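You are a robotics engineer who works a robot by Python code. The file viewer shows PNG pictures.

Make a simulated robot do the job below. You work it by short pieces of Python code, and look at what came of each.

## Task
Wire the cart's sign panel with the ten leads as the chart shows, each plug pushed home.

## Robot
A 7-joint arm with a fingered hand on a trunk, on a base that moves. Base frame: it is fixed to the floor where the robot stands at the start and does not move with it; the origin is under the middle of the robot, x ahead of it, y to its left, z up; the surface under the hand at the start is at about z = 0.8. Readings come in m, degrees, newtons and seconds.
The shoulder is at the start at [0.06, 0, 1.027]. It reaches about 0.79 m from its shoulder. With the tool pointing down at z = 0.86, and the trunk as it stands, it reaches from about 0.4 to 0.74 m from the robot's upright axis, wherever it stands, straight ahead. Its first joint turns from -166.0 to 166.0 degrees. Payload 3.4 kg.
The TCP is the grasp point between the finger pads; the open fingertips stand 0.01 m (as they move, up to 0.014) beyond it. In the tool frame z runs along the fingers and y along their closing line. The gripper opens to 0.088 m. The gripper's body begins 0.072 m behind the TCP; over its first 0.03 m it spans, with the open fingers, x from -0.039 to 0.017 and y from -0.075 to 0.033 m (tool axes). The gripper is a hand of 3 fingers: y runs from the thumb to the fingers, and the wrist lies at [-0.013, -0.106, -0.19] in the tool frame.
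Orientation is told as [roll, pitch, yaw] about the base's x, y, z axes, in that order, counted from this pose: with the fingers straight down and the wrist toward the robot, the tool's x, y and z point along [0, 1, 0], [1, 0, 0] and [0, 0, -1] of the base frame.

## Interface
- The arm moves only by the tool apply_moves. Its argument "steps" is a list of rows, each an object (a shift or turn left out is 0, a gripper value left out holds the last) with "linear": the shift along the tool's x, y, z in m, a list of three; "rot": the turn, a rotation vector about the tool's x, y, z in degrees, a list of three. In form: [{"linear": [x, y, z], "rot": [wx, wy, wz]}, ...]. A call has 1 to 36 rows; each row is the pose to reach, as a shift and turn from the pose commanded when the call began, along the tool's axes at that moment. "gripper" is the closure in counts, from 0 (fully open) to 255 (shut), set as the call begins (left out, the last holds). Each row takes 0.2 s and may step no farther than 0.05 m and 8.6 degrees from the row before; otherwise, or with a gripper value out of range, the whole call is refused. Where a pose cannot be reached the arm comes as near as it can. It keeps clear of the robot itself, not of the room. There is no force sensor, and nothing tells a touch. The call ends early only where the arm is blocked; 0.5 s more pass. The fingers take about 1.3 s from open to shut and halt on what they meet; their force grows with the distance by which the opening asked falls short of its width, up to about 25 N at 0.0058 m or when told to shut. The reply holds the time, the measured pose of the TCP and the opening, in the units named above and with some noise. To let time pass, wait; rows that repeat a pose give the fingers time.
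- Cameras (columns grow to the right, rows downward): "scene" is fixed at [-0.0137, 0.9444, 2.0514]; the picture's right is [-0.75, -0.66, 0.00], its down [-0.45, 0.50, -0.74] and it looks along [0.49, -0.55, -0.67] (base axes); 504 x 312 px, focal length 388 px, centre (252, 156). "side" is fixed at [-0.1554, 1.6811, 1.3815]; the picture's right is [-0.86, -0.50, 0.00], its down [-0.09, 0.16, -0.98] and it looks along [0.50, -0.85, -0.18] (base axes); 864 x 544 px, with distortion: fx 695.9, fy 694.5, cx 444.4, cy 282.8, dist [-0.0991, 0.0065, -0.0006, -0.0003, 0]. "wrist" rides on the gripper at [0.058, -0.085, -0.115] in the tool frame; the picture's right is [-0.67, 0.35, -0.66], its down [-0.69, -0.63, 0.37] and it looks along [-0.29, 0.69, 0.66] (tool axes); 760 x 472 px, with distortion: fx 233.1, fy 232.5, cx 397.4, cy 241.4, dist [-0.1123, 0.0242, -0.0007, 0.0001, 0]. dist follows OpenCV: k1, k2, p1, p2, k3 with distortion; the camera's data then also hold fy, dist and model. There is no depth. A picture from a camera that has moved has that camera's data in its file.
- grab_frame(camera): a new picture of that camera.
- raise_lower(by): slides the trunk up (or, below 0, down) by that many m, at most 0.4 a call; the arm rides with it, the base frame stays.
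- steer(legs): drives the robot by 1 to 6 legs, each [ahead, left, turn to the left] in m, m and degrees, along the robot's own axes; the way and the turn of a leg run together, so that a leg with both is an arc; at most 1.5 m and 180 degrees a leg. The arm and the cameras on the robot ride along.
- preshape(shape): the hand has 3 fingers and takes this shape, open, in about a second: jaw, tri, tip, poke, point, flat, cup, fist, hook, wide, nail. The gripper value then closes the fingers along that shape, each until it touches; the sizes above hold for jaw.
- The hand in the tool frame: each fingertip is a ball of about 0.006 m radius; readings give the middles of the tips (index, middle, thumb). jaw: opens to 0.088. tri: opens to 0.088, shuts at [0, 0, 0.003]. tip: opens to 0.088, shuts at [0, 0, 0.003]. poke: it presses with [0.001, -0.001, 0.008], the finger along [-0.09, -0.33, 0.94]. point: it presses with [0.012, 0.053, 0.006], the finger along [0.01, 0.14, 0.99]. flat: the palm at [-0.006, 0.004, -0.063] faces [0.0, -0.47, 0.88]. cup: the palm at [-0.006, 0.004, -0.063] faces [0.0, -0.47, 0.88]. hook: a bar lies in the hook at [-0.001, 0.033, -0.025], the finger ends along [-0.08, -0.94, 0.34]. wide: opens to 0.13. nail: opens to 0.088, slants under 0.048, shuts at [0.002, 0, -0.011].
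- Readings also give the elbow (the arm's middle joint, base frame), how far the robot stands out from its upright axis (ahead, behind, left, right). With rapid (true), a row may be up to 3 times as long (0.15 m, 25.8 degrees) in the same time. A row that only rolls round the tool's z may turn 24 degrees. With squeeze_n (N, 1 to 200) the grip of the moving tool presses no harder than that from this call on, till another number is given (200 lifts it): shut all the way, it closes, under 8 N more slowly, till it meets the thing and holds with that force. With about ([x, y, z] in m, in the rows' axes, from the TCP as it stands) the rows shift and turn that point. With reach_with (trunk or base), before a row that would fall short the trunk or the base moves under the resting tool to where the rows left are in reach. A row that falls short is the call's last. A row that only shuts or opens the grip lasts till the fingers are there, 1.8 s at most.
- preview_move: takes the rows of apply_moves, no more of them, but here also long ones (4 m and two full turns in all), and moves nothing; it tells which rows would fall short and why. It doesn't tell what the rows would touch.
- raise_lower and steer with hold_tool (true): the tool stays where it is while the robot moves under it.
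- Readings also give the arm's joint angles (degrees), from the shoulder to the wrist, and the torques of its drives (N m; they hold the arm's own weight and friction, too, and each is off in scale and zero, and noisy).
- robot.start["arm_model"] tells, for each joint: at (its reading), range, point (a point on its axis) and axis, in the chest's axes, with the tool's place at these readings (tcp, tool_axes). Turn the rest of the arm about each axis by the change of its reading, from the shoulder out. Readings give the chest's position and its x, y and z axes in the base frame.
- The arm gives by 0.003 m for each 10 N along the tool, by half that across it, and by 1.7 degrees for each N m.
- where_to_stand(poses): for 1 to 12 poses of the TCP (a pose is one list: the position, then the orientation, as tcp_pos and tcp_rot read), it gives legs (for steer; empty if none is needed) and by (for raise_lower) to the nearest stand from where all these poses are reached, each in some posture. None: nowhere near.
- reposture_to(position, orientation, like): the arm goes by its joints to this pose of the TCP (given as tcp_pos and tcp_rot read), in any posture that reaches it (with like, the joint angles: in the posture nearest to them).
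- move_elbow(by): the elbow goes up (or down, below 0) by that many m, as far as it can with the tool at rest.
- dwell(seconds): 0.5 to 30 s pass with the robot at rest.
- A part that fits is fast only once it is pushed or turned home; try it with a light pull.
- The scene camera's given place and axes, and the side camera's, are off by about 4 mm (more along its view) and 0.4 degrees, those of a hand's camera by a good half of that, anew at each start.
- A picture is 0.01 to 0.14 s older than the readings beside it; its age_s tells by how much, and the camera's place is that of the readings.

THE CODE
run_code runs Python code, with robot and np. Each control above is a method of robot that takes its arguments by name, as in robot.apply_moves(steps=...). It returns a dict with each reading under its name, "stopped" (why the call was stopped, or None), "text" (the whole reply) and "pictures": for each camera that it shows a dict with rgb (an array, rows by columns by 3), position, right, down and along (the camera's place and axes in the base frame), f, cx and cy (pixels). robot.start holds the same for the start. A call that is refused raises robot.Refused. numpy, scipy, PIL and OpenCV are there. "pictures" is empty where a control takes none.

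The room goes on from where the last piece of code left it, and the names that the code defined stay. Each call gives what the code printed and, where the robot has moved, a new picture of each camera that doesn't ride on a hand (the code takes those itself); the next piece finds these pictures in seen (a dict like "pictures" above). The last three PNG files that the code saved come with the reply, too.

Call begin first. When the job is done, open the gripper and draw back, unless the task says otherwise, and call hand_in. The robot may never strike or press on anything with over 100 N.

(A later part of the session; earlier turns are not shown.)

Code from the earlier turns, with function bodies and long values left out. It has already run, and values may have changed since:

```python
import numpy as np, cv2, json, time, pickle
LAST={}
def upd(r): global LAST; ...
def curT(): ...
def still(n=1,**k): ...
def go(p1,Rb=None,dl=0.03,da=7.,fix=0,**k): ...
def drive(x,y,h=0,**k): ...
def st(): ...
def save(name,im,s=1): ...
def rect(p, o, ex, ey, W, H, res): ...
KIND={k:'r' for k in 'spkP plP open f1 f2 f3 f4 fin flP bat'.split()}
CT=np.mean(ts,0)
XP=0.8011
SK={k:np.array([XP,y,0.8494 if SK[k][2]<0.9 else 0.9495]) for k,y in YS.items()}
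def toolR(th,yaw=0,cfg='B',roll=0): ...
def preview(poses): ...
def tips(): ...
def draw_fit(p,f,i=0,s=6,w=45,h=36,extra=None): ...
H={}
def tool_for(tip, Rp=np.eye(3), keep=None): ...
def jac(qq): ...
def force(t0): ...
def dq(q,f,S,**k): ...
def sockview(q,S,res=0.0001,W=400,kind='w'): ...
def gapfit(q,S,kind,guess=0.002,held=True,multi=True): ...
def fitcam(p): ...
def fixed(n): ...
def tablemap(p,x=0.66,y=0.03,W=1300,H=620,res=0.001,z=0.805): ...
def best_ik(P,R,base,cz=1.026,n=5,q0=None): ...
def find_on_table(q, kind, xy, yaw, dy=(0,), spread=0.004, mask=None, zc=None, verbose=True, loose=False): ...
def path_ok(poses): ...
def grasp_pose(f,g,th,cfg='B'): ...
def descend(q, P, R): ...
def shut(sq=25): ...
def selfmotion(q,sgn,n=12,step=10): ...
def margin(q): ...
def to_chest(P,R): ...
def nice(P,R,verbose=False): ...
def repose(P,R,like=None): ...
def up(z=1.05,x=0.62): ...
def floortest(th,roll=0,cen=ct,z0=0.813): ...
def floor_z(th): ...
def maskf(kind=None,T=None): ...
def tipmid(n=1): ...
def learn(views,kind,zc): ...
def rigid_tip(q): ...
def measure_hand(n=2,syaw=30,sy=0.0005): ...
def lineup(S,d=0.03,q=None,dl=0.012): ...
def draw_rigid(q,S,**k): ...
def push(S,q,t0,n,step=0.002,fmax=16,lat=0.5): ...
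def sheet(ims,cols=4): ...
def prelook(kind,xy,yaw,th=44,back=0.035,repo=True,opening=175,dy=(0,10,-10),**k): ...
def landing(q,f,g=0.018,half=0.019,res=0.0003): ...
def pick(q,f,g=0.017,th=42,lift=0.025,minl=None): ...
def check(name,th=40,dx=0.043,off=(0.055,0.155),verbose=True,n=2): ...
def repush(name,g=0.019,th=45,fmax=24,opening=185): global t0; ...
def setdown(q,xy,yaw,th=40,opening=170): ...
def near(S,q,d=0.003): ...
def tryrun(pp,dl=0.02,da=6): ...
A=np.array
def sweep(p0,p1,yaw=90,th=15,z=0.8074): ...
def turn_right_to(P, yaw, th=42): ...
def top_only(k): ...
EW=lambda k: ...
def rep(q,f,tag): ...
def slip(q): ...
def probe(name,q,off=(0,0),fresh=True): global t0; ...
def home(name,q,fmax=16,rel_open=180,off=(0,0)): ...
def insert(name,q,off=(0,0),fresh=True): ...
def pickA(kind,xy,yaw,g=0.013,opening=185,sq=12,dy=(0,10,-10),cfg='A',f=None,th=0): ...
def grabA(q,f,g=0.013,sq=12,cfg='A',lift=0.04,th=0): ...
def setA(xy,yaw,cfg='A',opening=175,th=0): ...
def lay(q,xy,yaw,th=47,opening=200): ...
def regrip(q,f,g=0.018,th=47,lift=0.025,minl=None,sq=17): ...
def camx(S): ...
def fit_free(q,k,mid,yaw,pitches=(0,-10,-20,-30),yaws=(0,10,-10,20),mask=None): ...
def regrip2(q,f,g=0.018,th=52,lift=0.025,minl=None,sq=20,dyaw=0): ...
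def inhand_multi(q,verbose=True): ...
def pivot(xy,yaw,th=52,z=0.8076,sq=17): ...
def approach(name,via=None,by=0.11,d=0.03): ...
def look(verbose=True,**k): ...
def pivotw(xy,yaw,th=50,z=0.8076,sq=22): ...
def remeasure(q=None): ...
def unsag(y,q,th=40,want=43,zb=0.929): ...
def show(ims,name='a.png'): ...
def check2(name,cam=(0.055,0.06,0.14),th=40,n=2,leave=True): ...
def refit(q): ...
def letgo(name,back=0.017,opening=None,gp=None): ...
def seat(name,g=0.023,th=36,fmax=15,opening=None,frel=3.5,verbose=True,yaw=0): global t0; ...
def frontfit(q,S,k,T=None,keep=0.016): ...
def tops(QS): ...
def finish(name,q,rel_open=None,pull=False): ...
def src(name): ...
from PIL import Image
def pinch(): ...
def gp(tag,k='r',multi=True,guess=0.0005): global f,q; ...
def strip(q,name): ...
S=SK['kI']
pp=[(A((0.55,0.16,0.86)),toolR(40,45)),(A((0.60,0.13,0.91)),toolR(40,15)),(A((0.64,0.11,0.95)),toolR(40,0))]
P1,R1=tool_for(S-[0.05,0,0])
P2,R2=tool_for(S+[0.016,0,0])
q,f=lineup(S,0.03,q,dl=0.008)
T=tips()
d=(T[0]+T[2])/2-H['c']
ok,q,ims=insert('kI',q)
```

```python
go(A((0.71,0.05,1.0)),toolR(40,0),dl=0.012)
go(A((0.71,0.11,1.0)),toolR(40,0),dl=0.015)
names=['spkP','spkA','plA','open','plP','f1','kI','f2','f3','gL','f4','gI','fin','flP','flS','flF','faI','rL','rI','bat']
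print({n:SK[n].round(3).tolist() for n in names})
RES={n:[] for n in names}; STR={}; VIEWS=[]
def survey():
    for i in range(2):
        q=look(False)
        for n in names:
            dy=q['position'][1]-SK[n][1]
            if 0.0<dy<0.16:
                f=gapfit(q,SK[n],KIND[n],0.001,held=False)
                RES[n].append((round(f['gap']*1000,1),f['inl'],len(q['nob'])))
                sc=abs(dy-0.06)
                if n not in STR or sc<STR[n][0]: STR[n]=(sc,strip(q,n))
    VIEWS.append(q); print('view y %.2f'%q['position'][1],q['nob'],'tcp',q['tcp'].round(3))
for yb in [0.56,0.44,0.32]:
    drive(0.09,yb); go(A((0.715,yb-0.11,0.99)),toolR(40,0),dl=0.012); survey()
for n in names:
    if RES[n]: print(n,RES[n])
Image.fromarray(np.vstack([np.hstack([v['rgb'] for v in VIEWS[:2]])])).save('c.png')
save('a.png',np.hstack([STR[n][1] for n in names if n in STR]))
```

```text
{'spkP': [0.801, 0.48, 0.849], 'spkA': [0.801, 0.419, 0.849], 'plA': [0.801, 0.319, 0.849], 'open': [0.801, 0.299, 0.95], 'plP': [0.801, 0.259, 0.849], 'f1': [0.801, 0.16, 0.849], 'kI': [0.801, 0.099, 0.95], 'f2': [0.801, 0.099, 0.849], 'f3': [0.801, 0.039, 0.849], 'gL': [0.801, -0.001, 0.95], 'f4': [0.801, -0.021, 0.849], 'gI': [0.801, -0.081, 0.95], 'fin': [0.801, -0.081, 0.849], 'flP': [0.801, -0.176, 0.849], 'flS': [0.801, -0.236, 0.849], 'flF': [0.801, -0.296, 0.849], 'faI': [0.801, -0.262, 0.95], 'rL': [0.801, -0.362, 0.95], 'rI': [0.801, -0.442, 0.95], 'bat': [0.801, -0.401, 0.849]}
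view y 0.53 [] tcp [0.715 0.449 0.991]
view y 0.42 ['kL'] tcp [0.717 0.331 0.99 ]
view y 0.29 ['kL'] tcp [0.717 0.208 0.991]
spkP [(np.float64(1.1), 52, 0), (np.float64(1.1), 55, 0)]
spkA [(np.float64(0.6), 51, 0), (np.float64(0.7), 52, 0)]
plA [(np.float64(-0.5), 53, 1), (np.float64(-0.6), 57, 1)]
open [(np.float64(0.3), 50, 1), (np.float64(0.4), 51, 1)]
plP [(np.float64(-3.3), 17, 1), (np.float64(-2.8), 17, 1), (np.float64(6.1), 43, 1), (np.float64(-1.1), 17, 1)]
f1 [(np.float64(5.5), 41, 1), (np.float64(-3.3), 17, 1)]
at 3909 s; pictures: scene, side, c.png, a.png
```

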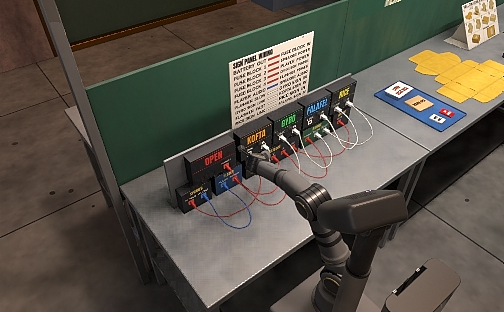

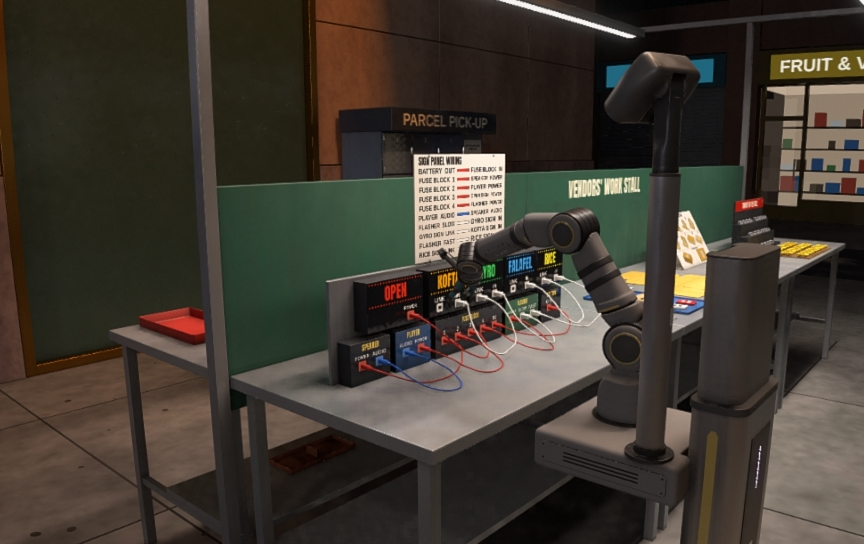

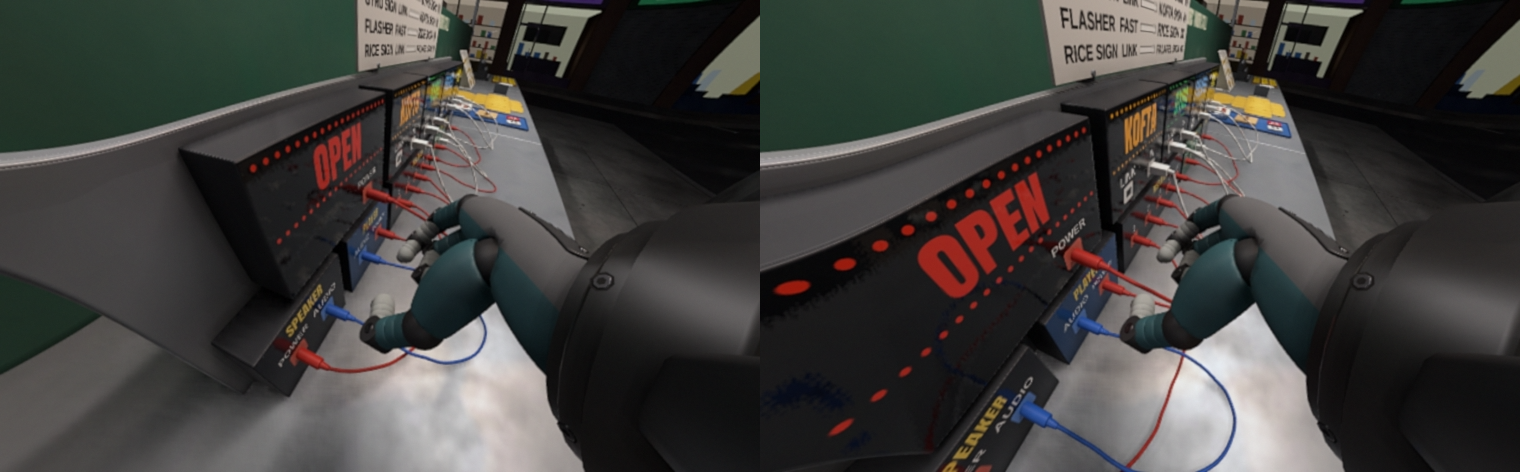

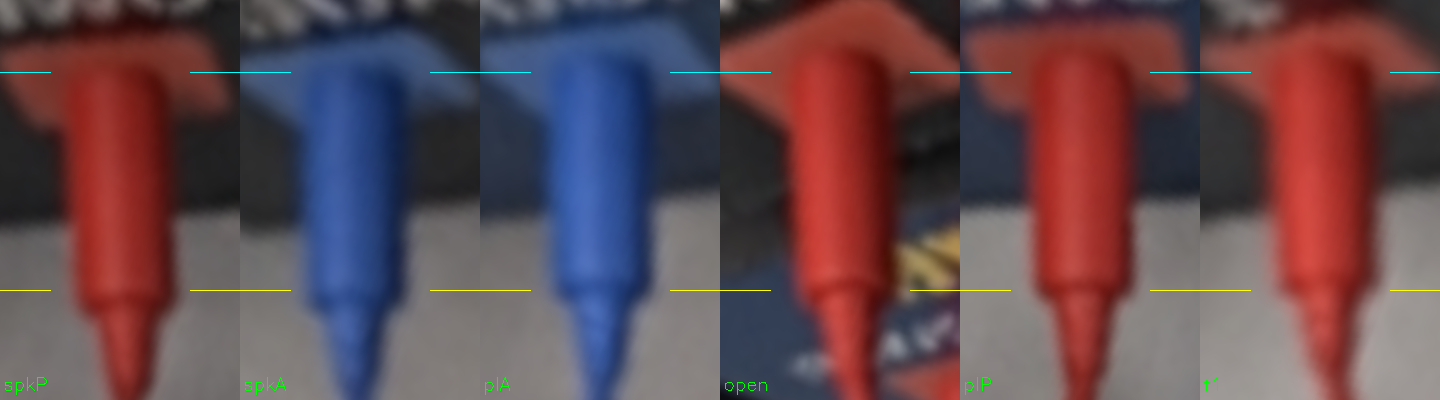

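```python
done=set(STR)
for yb in [0.20,0.08,-0.04,-0.16,-0.28]:
    drive(0.09,yb); go(A((0.715,yb-0.11,0.995)),toolR(40,0),dl=0.012); survey()
rest=[n for n in names if n not in done]
for n in rest: print(n,[(float(a),b,c) for a,b,c in RES[n]])
save('a.png',np.vstack([np.hstack([STR[n][1] for n in rest[:7]]),np.hstack([STR[n][1] for n in rest[7:]])]))
Image.fromarray(np.vstack([np.hstack([v['rgb'] for v in VIEWS[3:5]]),np.hstack([v['rgb'] for v in VIEWS[5:7]])])).save('c.png')
```

```text
view y 0.18 ['kL'] tcp [0.716 0.091 0.997]
view y 0.06 ['faL'] tcp [ 0.717 -0.03   0.994]
view y -0.06 ['faL'] tcp [ 0.716 -0.149  0.995]
view y -0.18 ['faL'] tcp [ 0.716 -0.27   0.996]
view y -0.30 [] tcp [ 0.717 -0.39   0.996]
kI [(1.0, 96, 1), (1.0, 98, 1)]
f2 [(-0.4, 51, 1), (-0.4, 53, 1)]
f3 [(-2.7, 18, 1), (-2.6, 18, 1), (-0.4, 53, 1), (-0.2, 52, 1)]
gL [(1.6, 95, 1), (1.6, 95, 1)]
f4 [(-0.8, 48, 1), (6.9, 39, 1)]
gI [(1.6, 92, 1), (1.7, 92, 1), (1.6, 102, 1), (1.6, 101, 1)]
fin [(7.0, 39, 1), (7.1, 40, 1), (1.2, 31, 1), (-0.3, 30, 1)]
flP [(-3.2, 17, 1), (-3.3, 18, 1)]
flS [(1.4, 98, 1), (1.3, 100, 1)]
flF [(1.0, 84, 1), (0.5, 86, 1)]
faI [(1.4, 94, 1), (1.4, 95, 1)]
rL [(0.3, 93, 0), (0.2, 90, 0)]
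rI [(0.2, 91, 0), (0.2, 90, 0)]
bat [(2.5, 42, 0), (1.5, 39, 0)]
at 3922 s; pictures: scene, side, a.png, c.png
```

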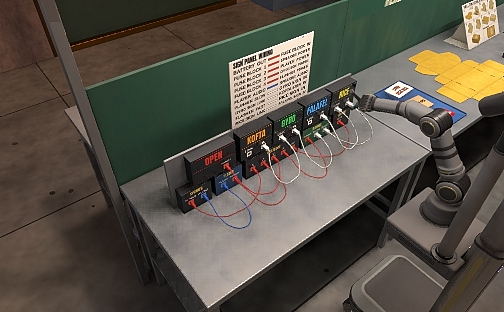

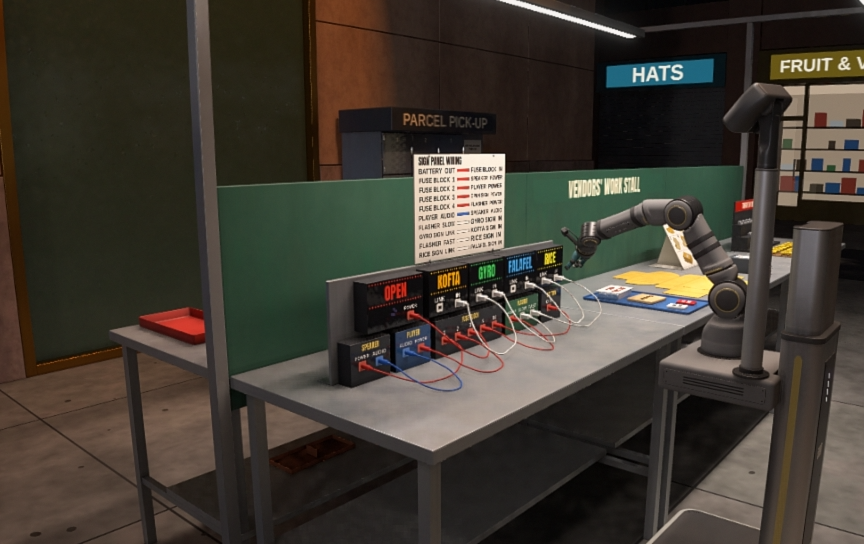

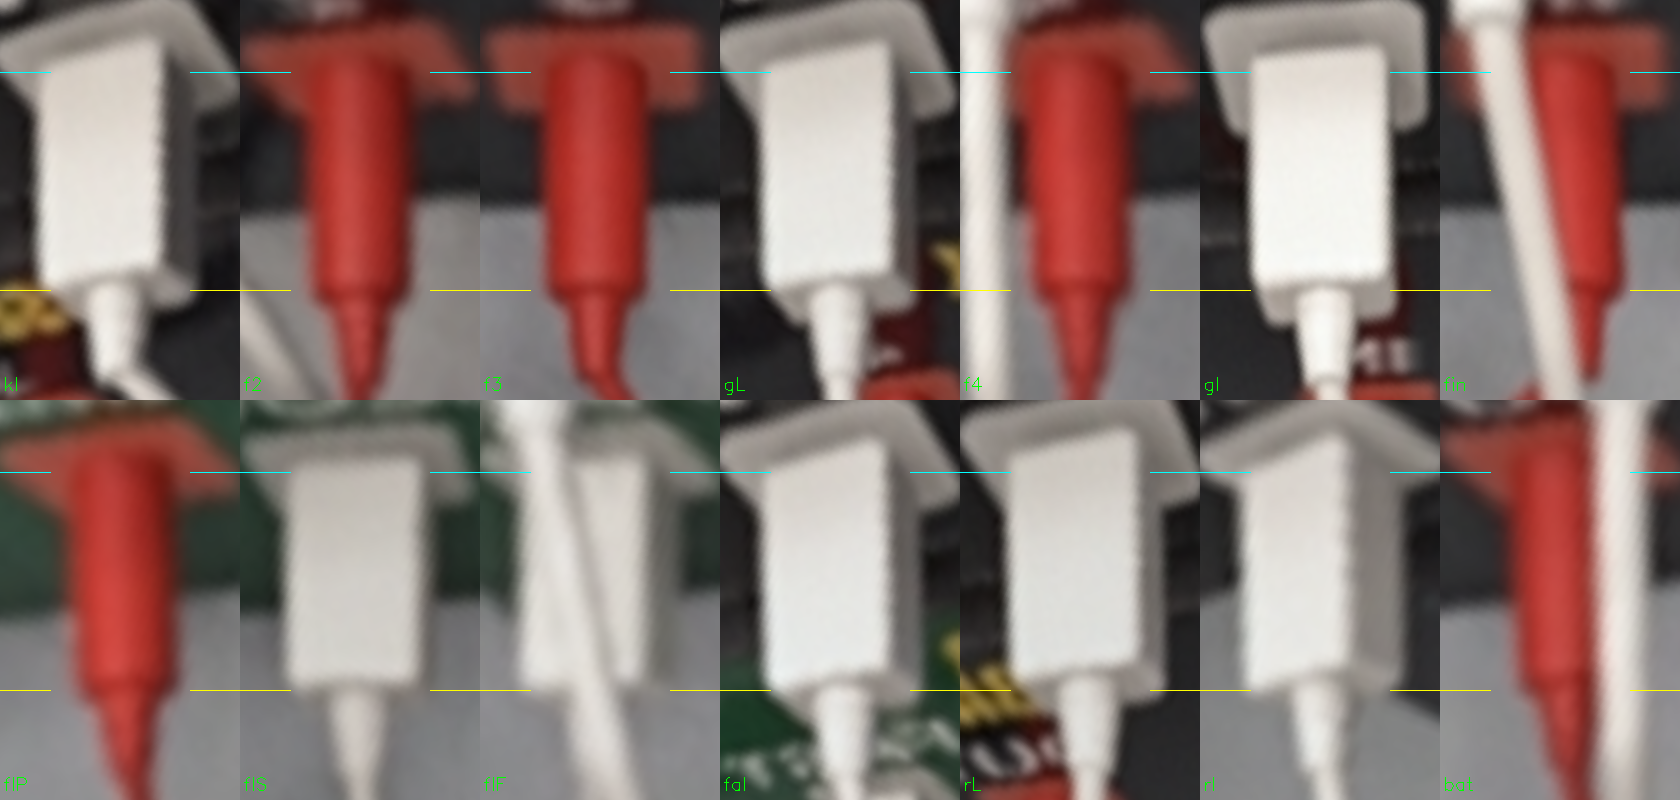

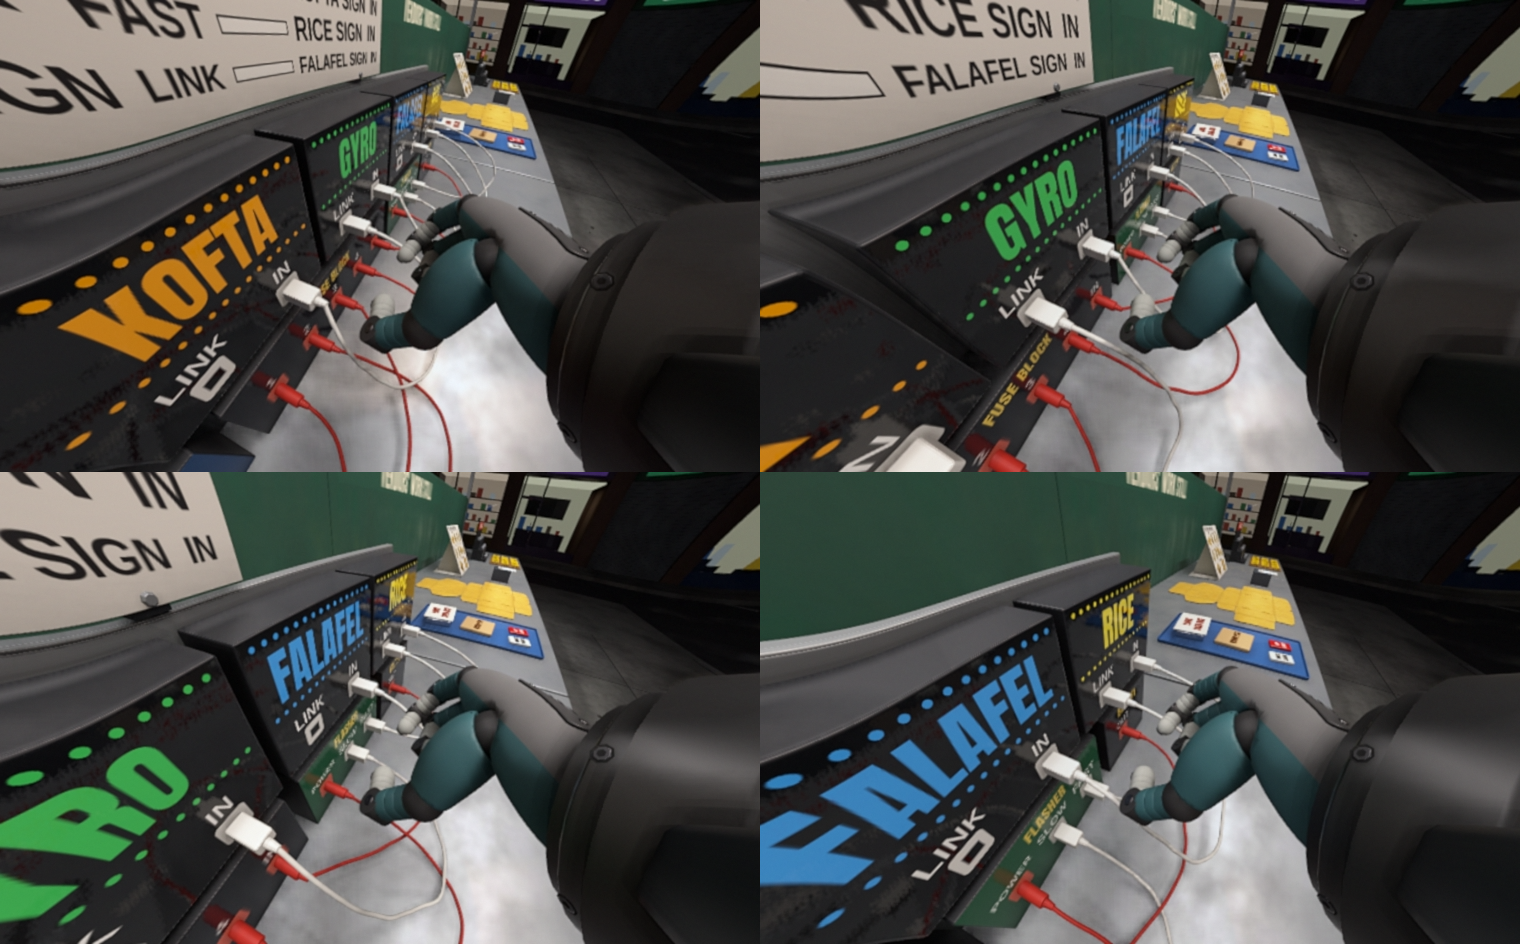

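```python
ims=[]
for n,yb in [('rI',-0.36),('rL',-0.32),('faI',-0.20),('gI',-0.02),('gL',0.06),('kI',0.16)]:
    p_,R_=curT(); go(A((0.71,p_[1],1.0)),toolR(40,0),dl=0.012)
    drive(0.09,yb); ims.append(check(n))
p_,R_=curT(); go(A((0.70,p_[1],1.01)),toolR(40,0),dl=0.012)
save('a.png',np.hstack(ims)); st()
```

```text
rI gap [2.12, 2.15] [ 0.2 -3.9  1. ] 100 93 []
rL gap [2.66, 2.87] [-1.2  1.9  0.2] 89 87 []
faI gap [2.97, -0.08] [-2.4  1.3 -1.8] 86 80 []
gI gap [1.52, 1.51] [-1.3 -1.7 -0.4] 108 98 []
gL gap [-0.53, 2.08] [-1.1  0.5 -0.8] 99 90 []
kI gap [2.27, 2.39] [-0.4 -0.1 -0.2] 104 97 []
t 3967.4 tcpT [0.6986 0.0334 1.0079] rpyT [ 40.   -0.4 -90.1] w 0.0292 q [-0.3, 19.4, -3.8, 92.1, 124.0, -42.6, -44.7] base [0.089 0.163 0.25 ] chestz 0.9936
at 3967 s; pictures: scene, side, a.png
```

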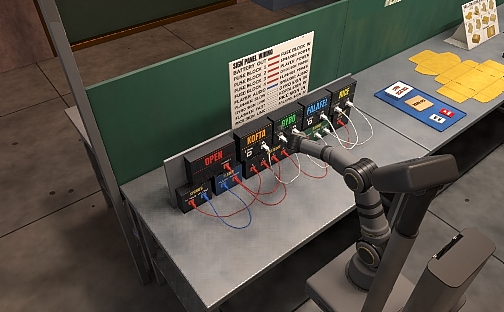

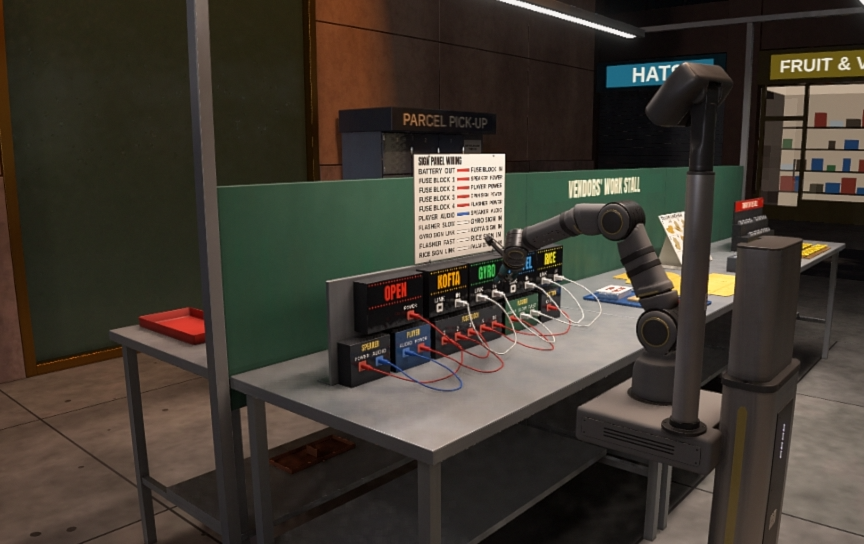

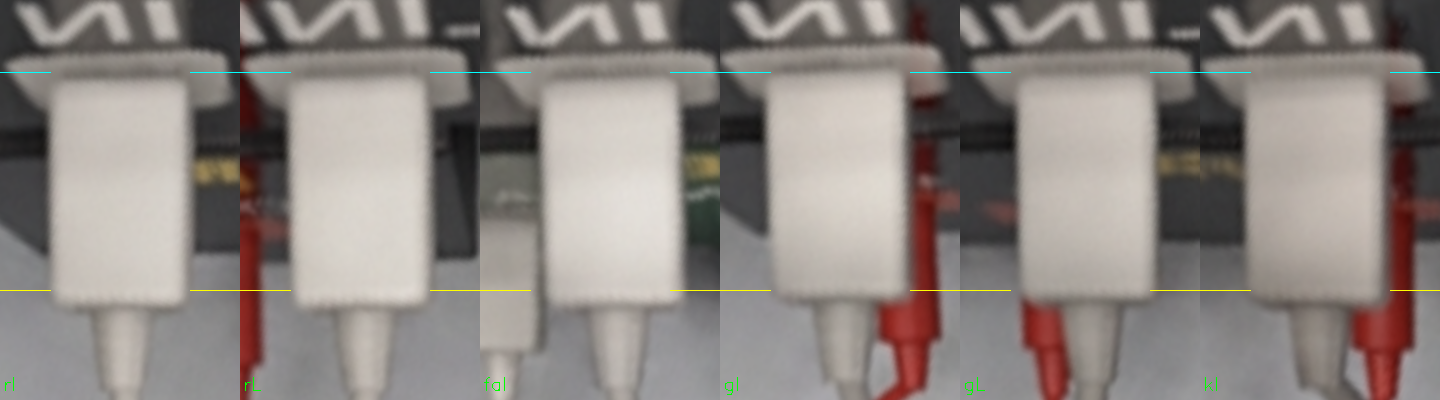

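```python
from scipy.ndimage import gaussian_filter1d
def edges(im):
    g=im.astype(float).mean(2)
    row=g[120:220].mean(0); d=np.gradient(gaussian_filter1d(row,2)); l=np.argmax(d[35:110])+35; r=np.argmin(d[150:215])+150; c=(l+r)//2
    pr=gaussian_filter1d(g[:,c-45:c+45].mean(1),1.5); d=np.gradient(pr)
    def pk(d,a,b):
        i=np.argmax(d[a:b])+a; y0,y1,y2=d[i-1:i+2]; return i+0.5*(y0-y2)/(y0-2*y1+y2)
    top=pk(d,40,64); fr=pk(d,int(top)+14,int(top)+42)
    return round(top,1),round((fr-top)*0.125,2),round(pr[int(top)+7]),round(pr[int(top)+8:int(fr)].min()),round(pr[int(fr)+10])
WN=['rI','rL','faI','gI','gL','kI']; BEFORE=dict(zip(WN,ims))
for n in WN: print(n,edges(BEFORE[n]))
save('a.png',np.vstack([np.hstack([cv2.resize(BEFORE[n][20:130],None,fx=2,fy=2,interpolation=cv2.INTER_CUBIC) for n in WN[i:i+3]]) for i in (0,3)]))
```

```text
rI (np.float64(52.5), np.float64(3.39), 136, 111, 178)
rL (np.float64(50.5), np.float64(3.48), 141, 120, 183)
faI (np.float64(53.6), np.float64(3.2), 142, 122, 180)
gI (np.float64(46.4), np.float64(3.3), 145, 120, 179)
gL (np.float64(51.1), np.float64(3.06), 134, 123, 172)
kI (np.float64(53.7), np.float64(3.06), 136, 131, 163)
at 3967 s; pictures: a.png
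```

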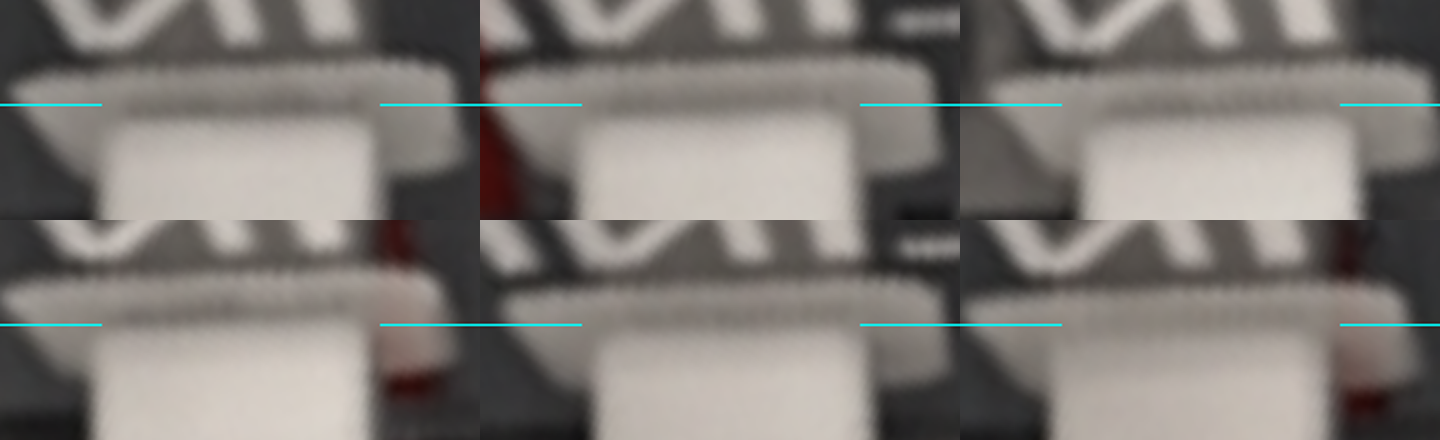

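```python
go(A((0.60,0.04,1.05)),toolR(40,0),dl=0.02)
still(3,gripper=0)
drive(-0.05,0.10); st()
R=toolR(40,55); P=A((0.47,0.10,1.0))
ok=tryrun([(P,R)],dl=0.02); print(ok); st()
q=look()
im=rect(q,A([XP,0.02,1.05]),[0,-1,0],[0,0,-1],1400,900,0.0008)
save('a.png',im); Image.fromarray(q['rgb']).resize((1520,944),Image.LANCZOS).save('c.png')
s=fixed('side'); Image.fromarray(s['rgb'][140:410,320:620]).resize((1200,1080),Image.LANCZOS).save('b.png')
```

```text
t 3976.9 tcpT [ 0.4607 -0.0263  1.0508] rpyT [ 40.1   0.4 -90.2] w 0.0819 q [-0.4, -3.7, -3.2, 112.2, 125.6, -44.9, -47.6] base [-0.05   0.099 -0.55 ] chestz 0.992
True
t 3979.7 tcpT [0.4688 0.1005 1.0004] rpyT [ 40.    0.1 -35. ] w 0.0819 q [-68.2, -14.9, -70.3, 122.6, 165.0, -11.3, -126.3] base [-0.05   0.099 -0.55 ] chestz 0.992
loc ['kL'] rms 0.00 dP [0.1 1.5 0.4] dR [ 0.03 -0.02  0.07]
at 3980 s; pictures: scene, side, a.png, c.png, b.png
```

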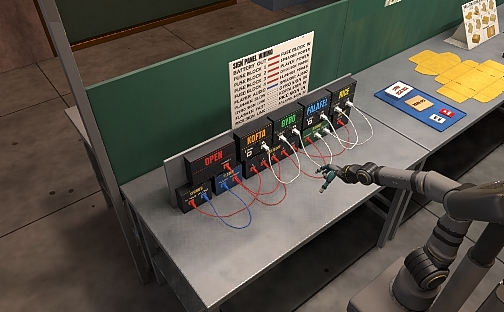

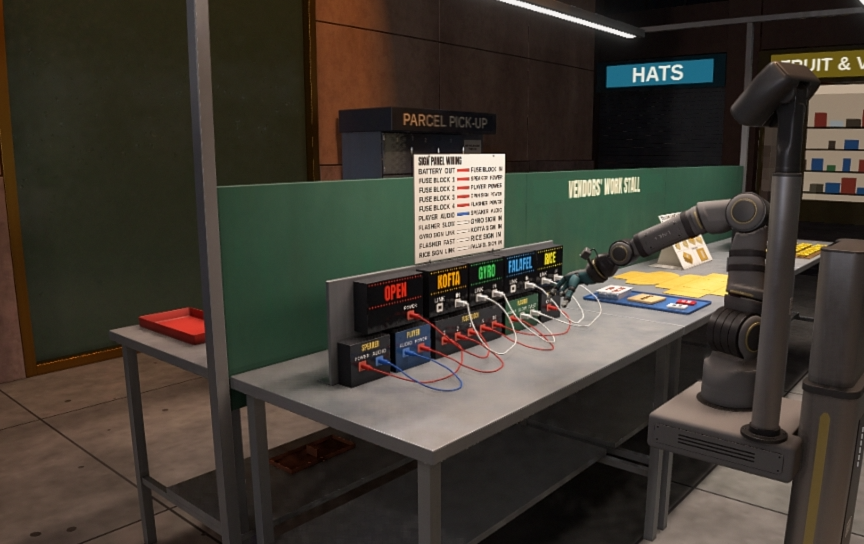

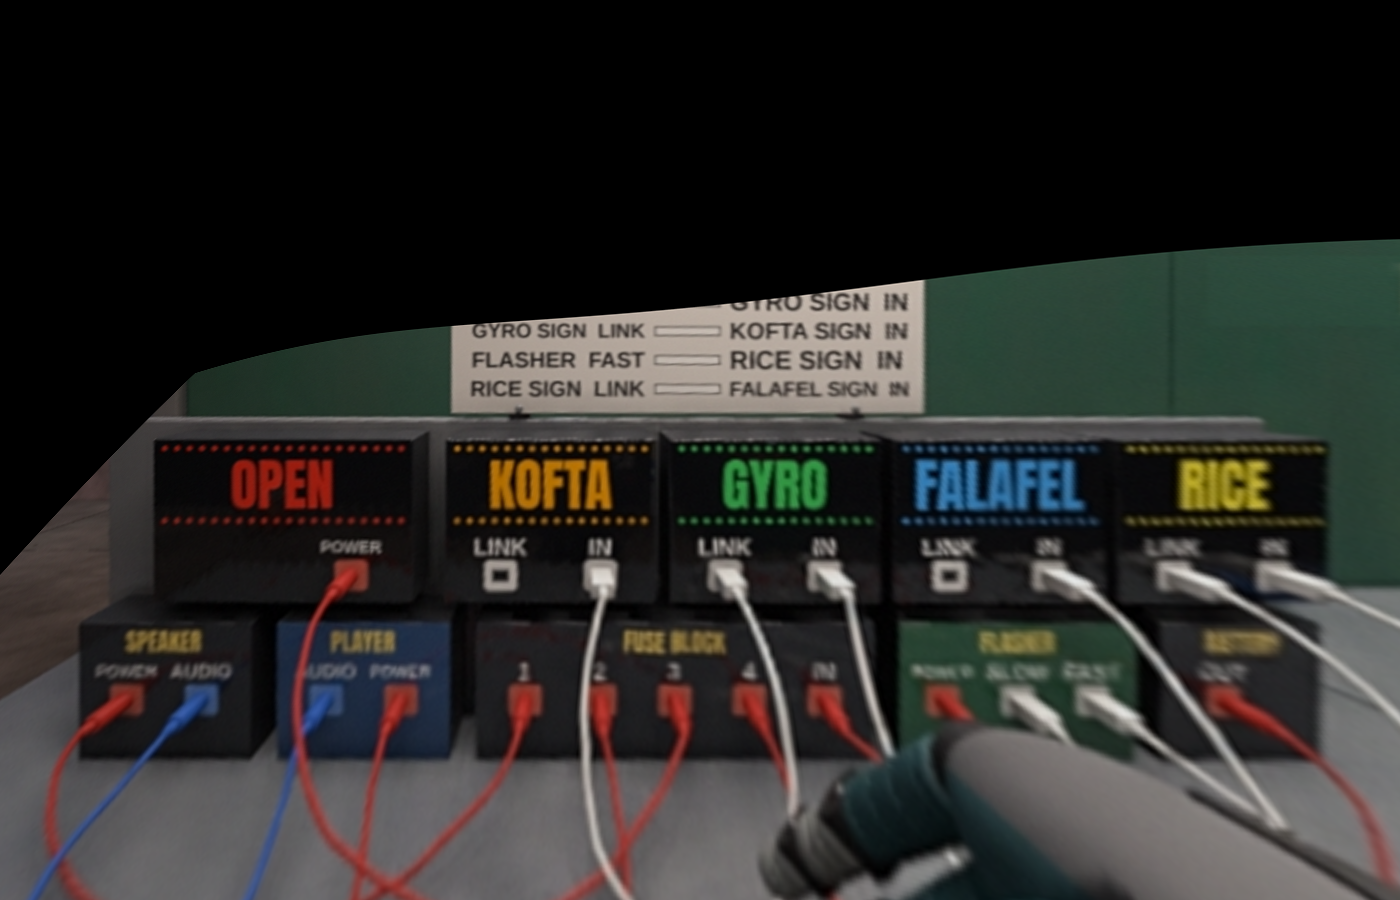

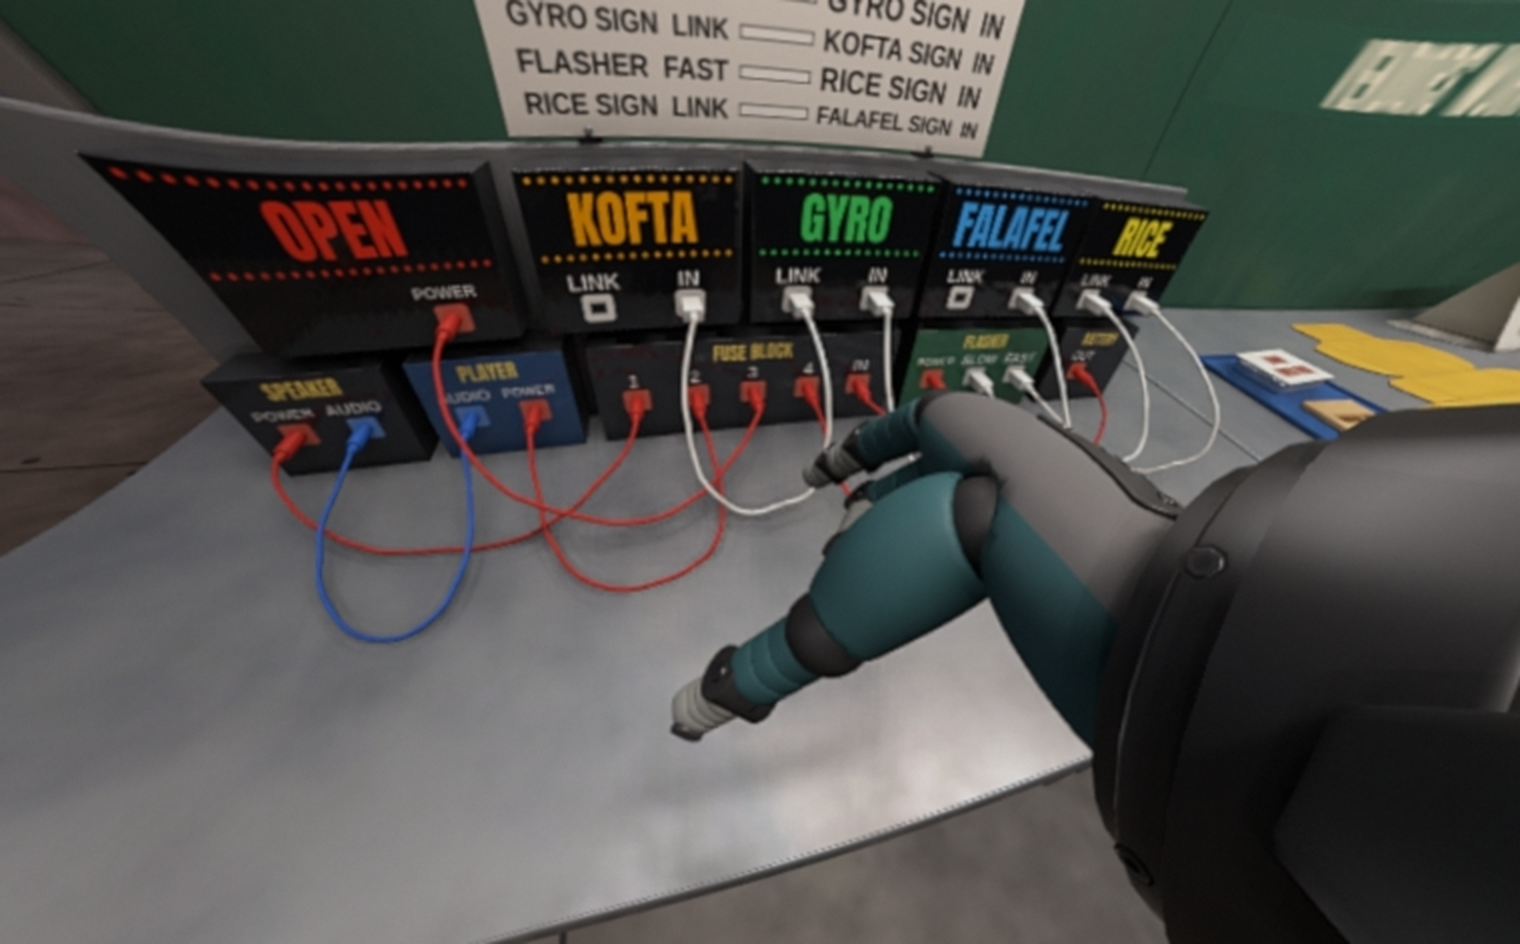

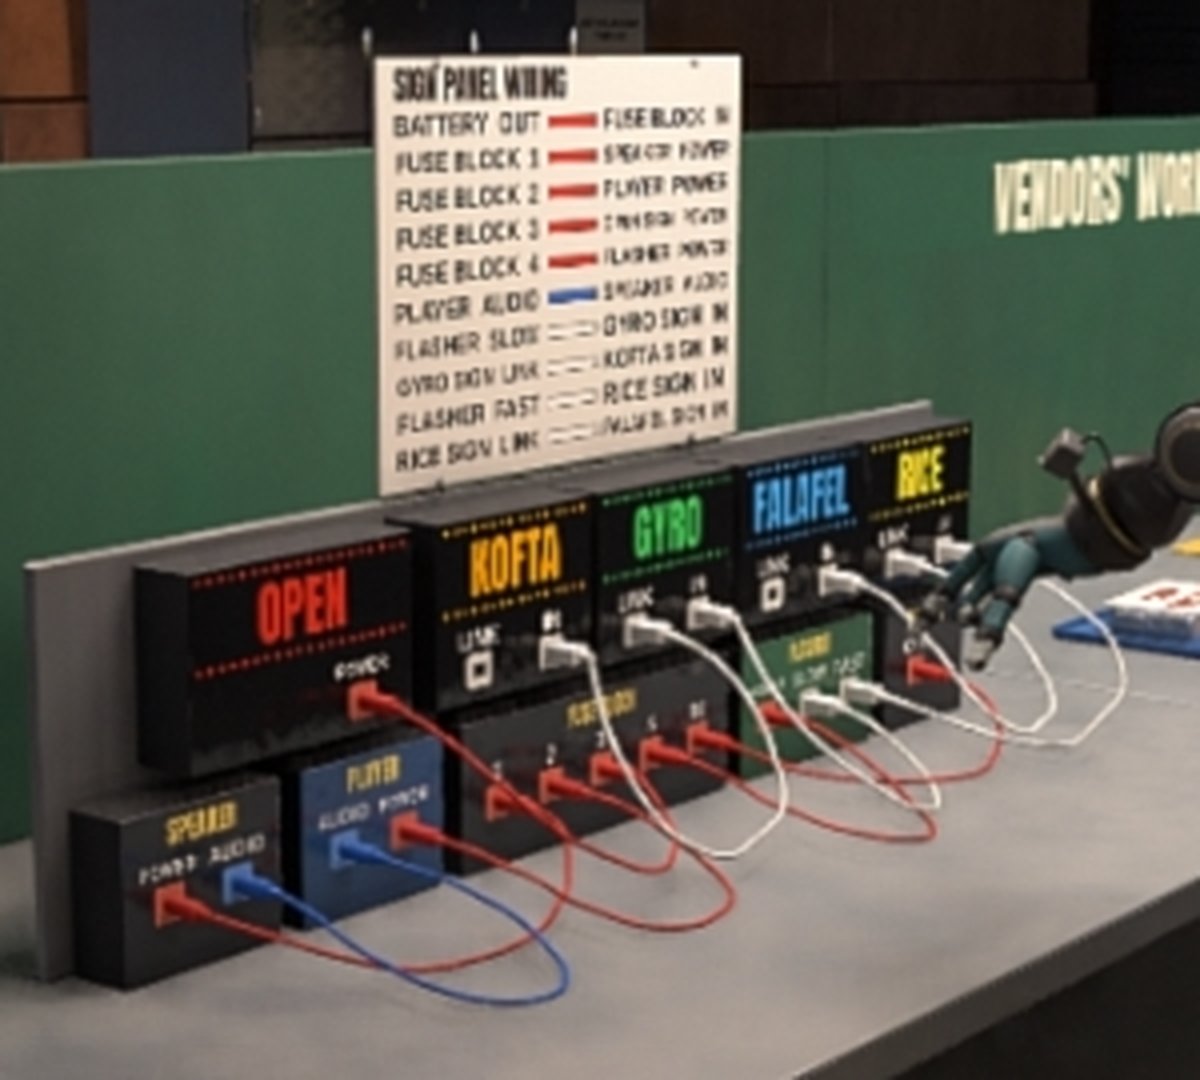

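```python
s0=fixed('side')['rgb'].astype(float)
ok=tryrun([(A((0.47,0.02,1.07)),toolR(40,15))],dl=0.02); print(ok)
upd(robot.dwell(seconds=8)); st()
s=fixed('side'); Image.fromarray(s['rgb'][230:410,320:620]).resize((1500,900),Image.LANCZOS).save('b.png')
p=fixed('scene'); Image.fromarray(p['rgb'][60:260,150:400]).resize((1250,1000),Image.LANCZOS).save('a.png')
```

```text
True
t 3989.9 tcpT [0.47   0.0204 1.0696] rpyT [ 40.1   0.3 -75.2] w 0.0819 q [-26.5, -8.4, -25.9, 112.7, 128.8, -39.1, -61.0] base [-0.05   0.099 -0.55 ] chestz 0.9915
at 3990 s; pictures: scene, side, b.png, a.png
```

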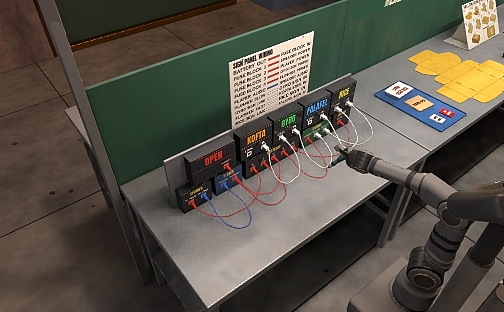

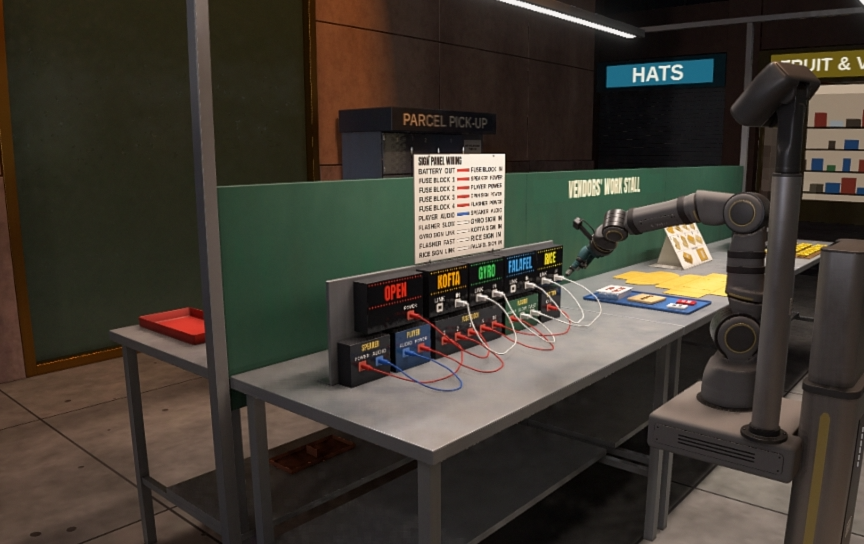

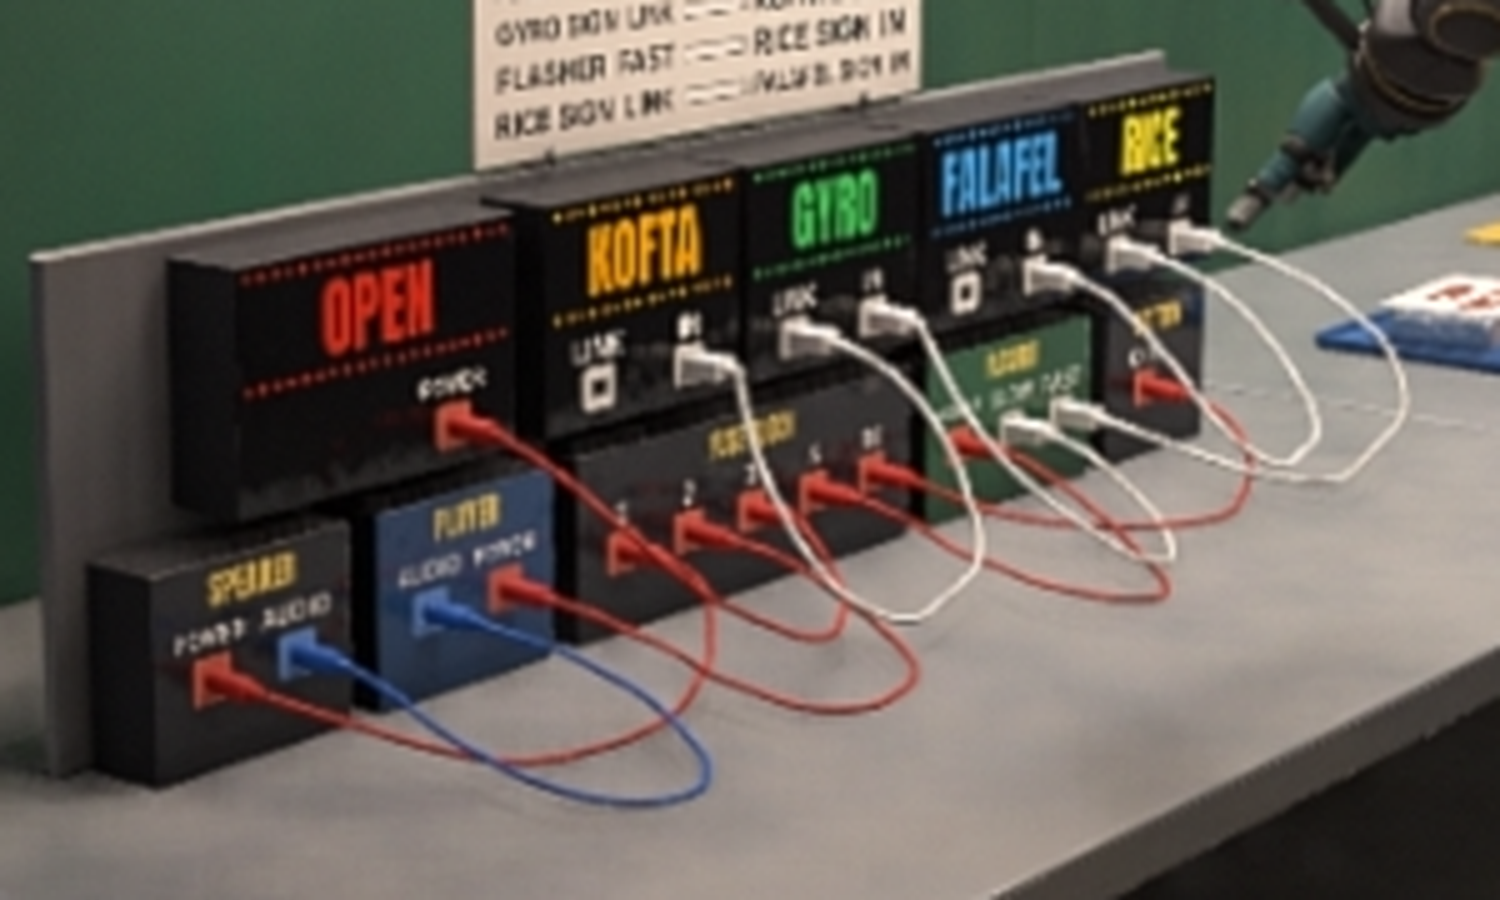

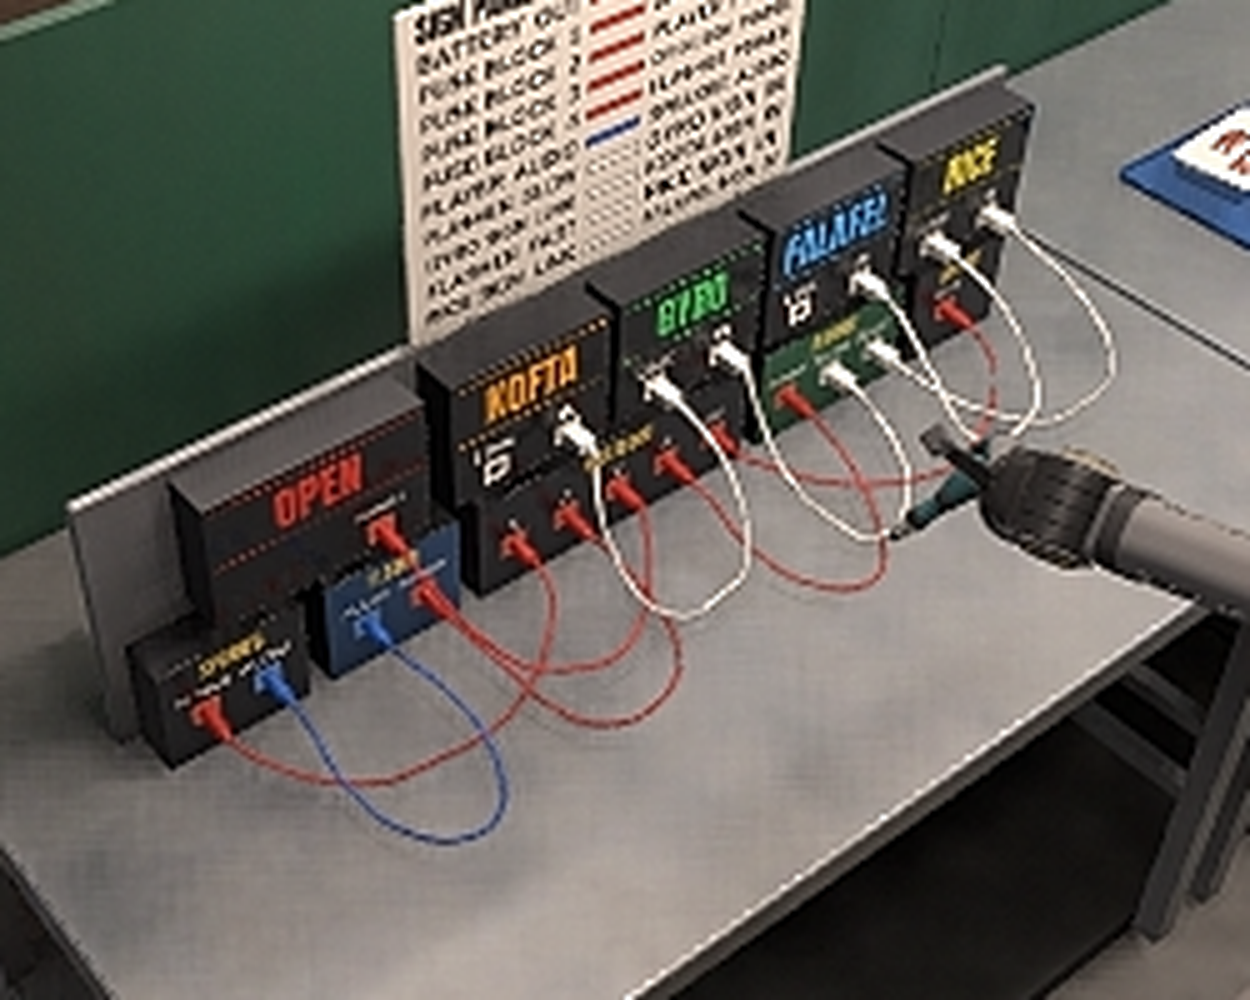

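Request:
hand_in()

```text
Handed in.
```

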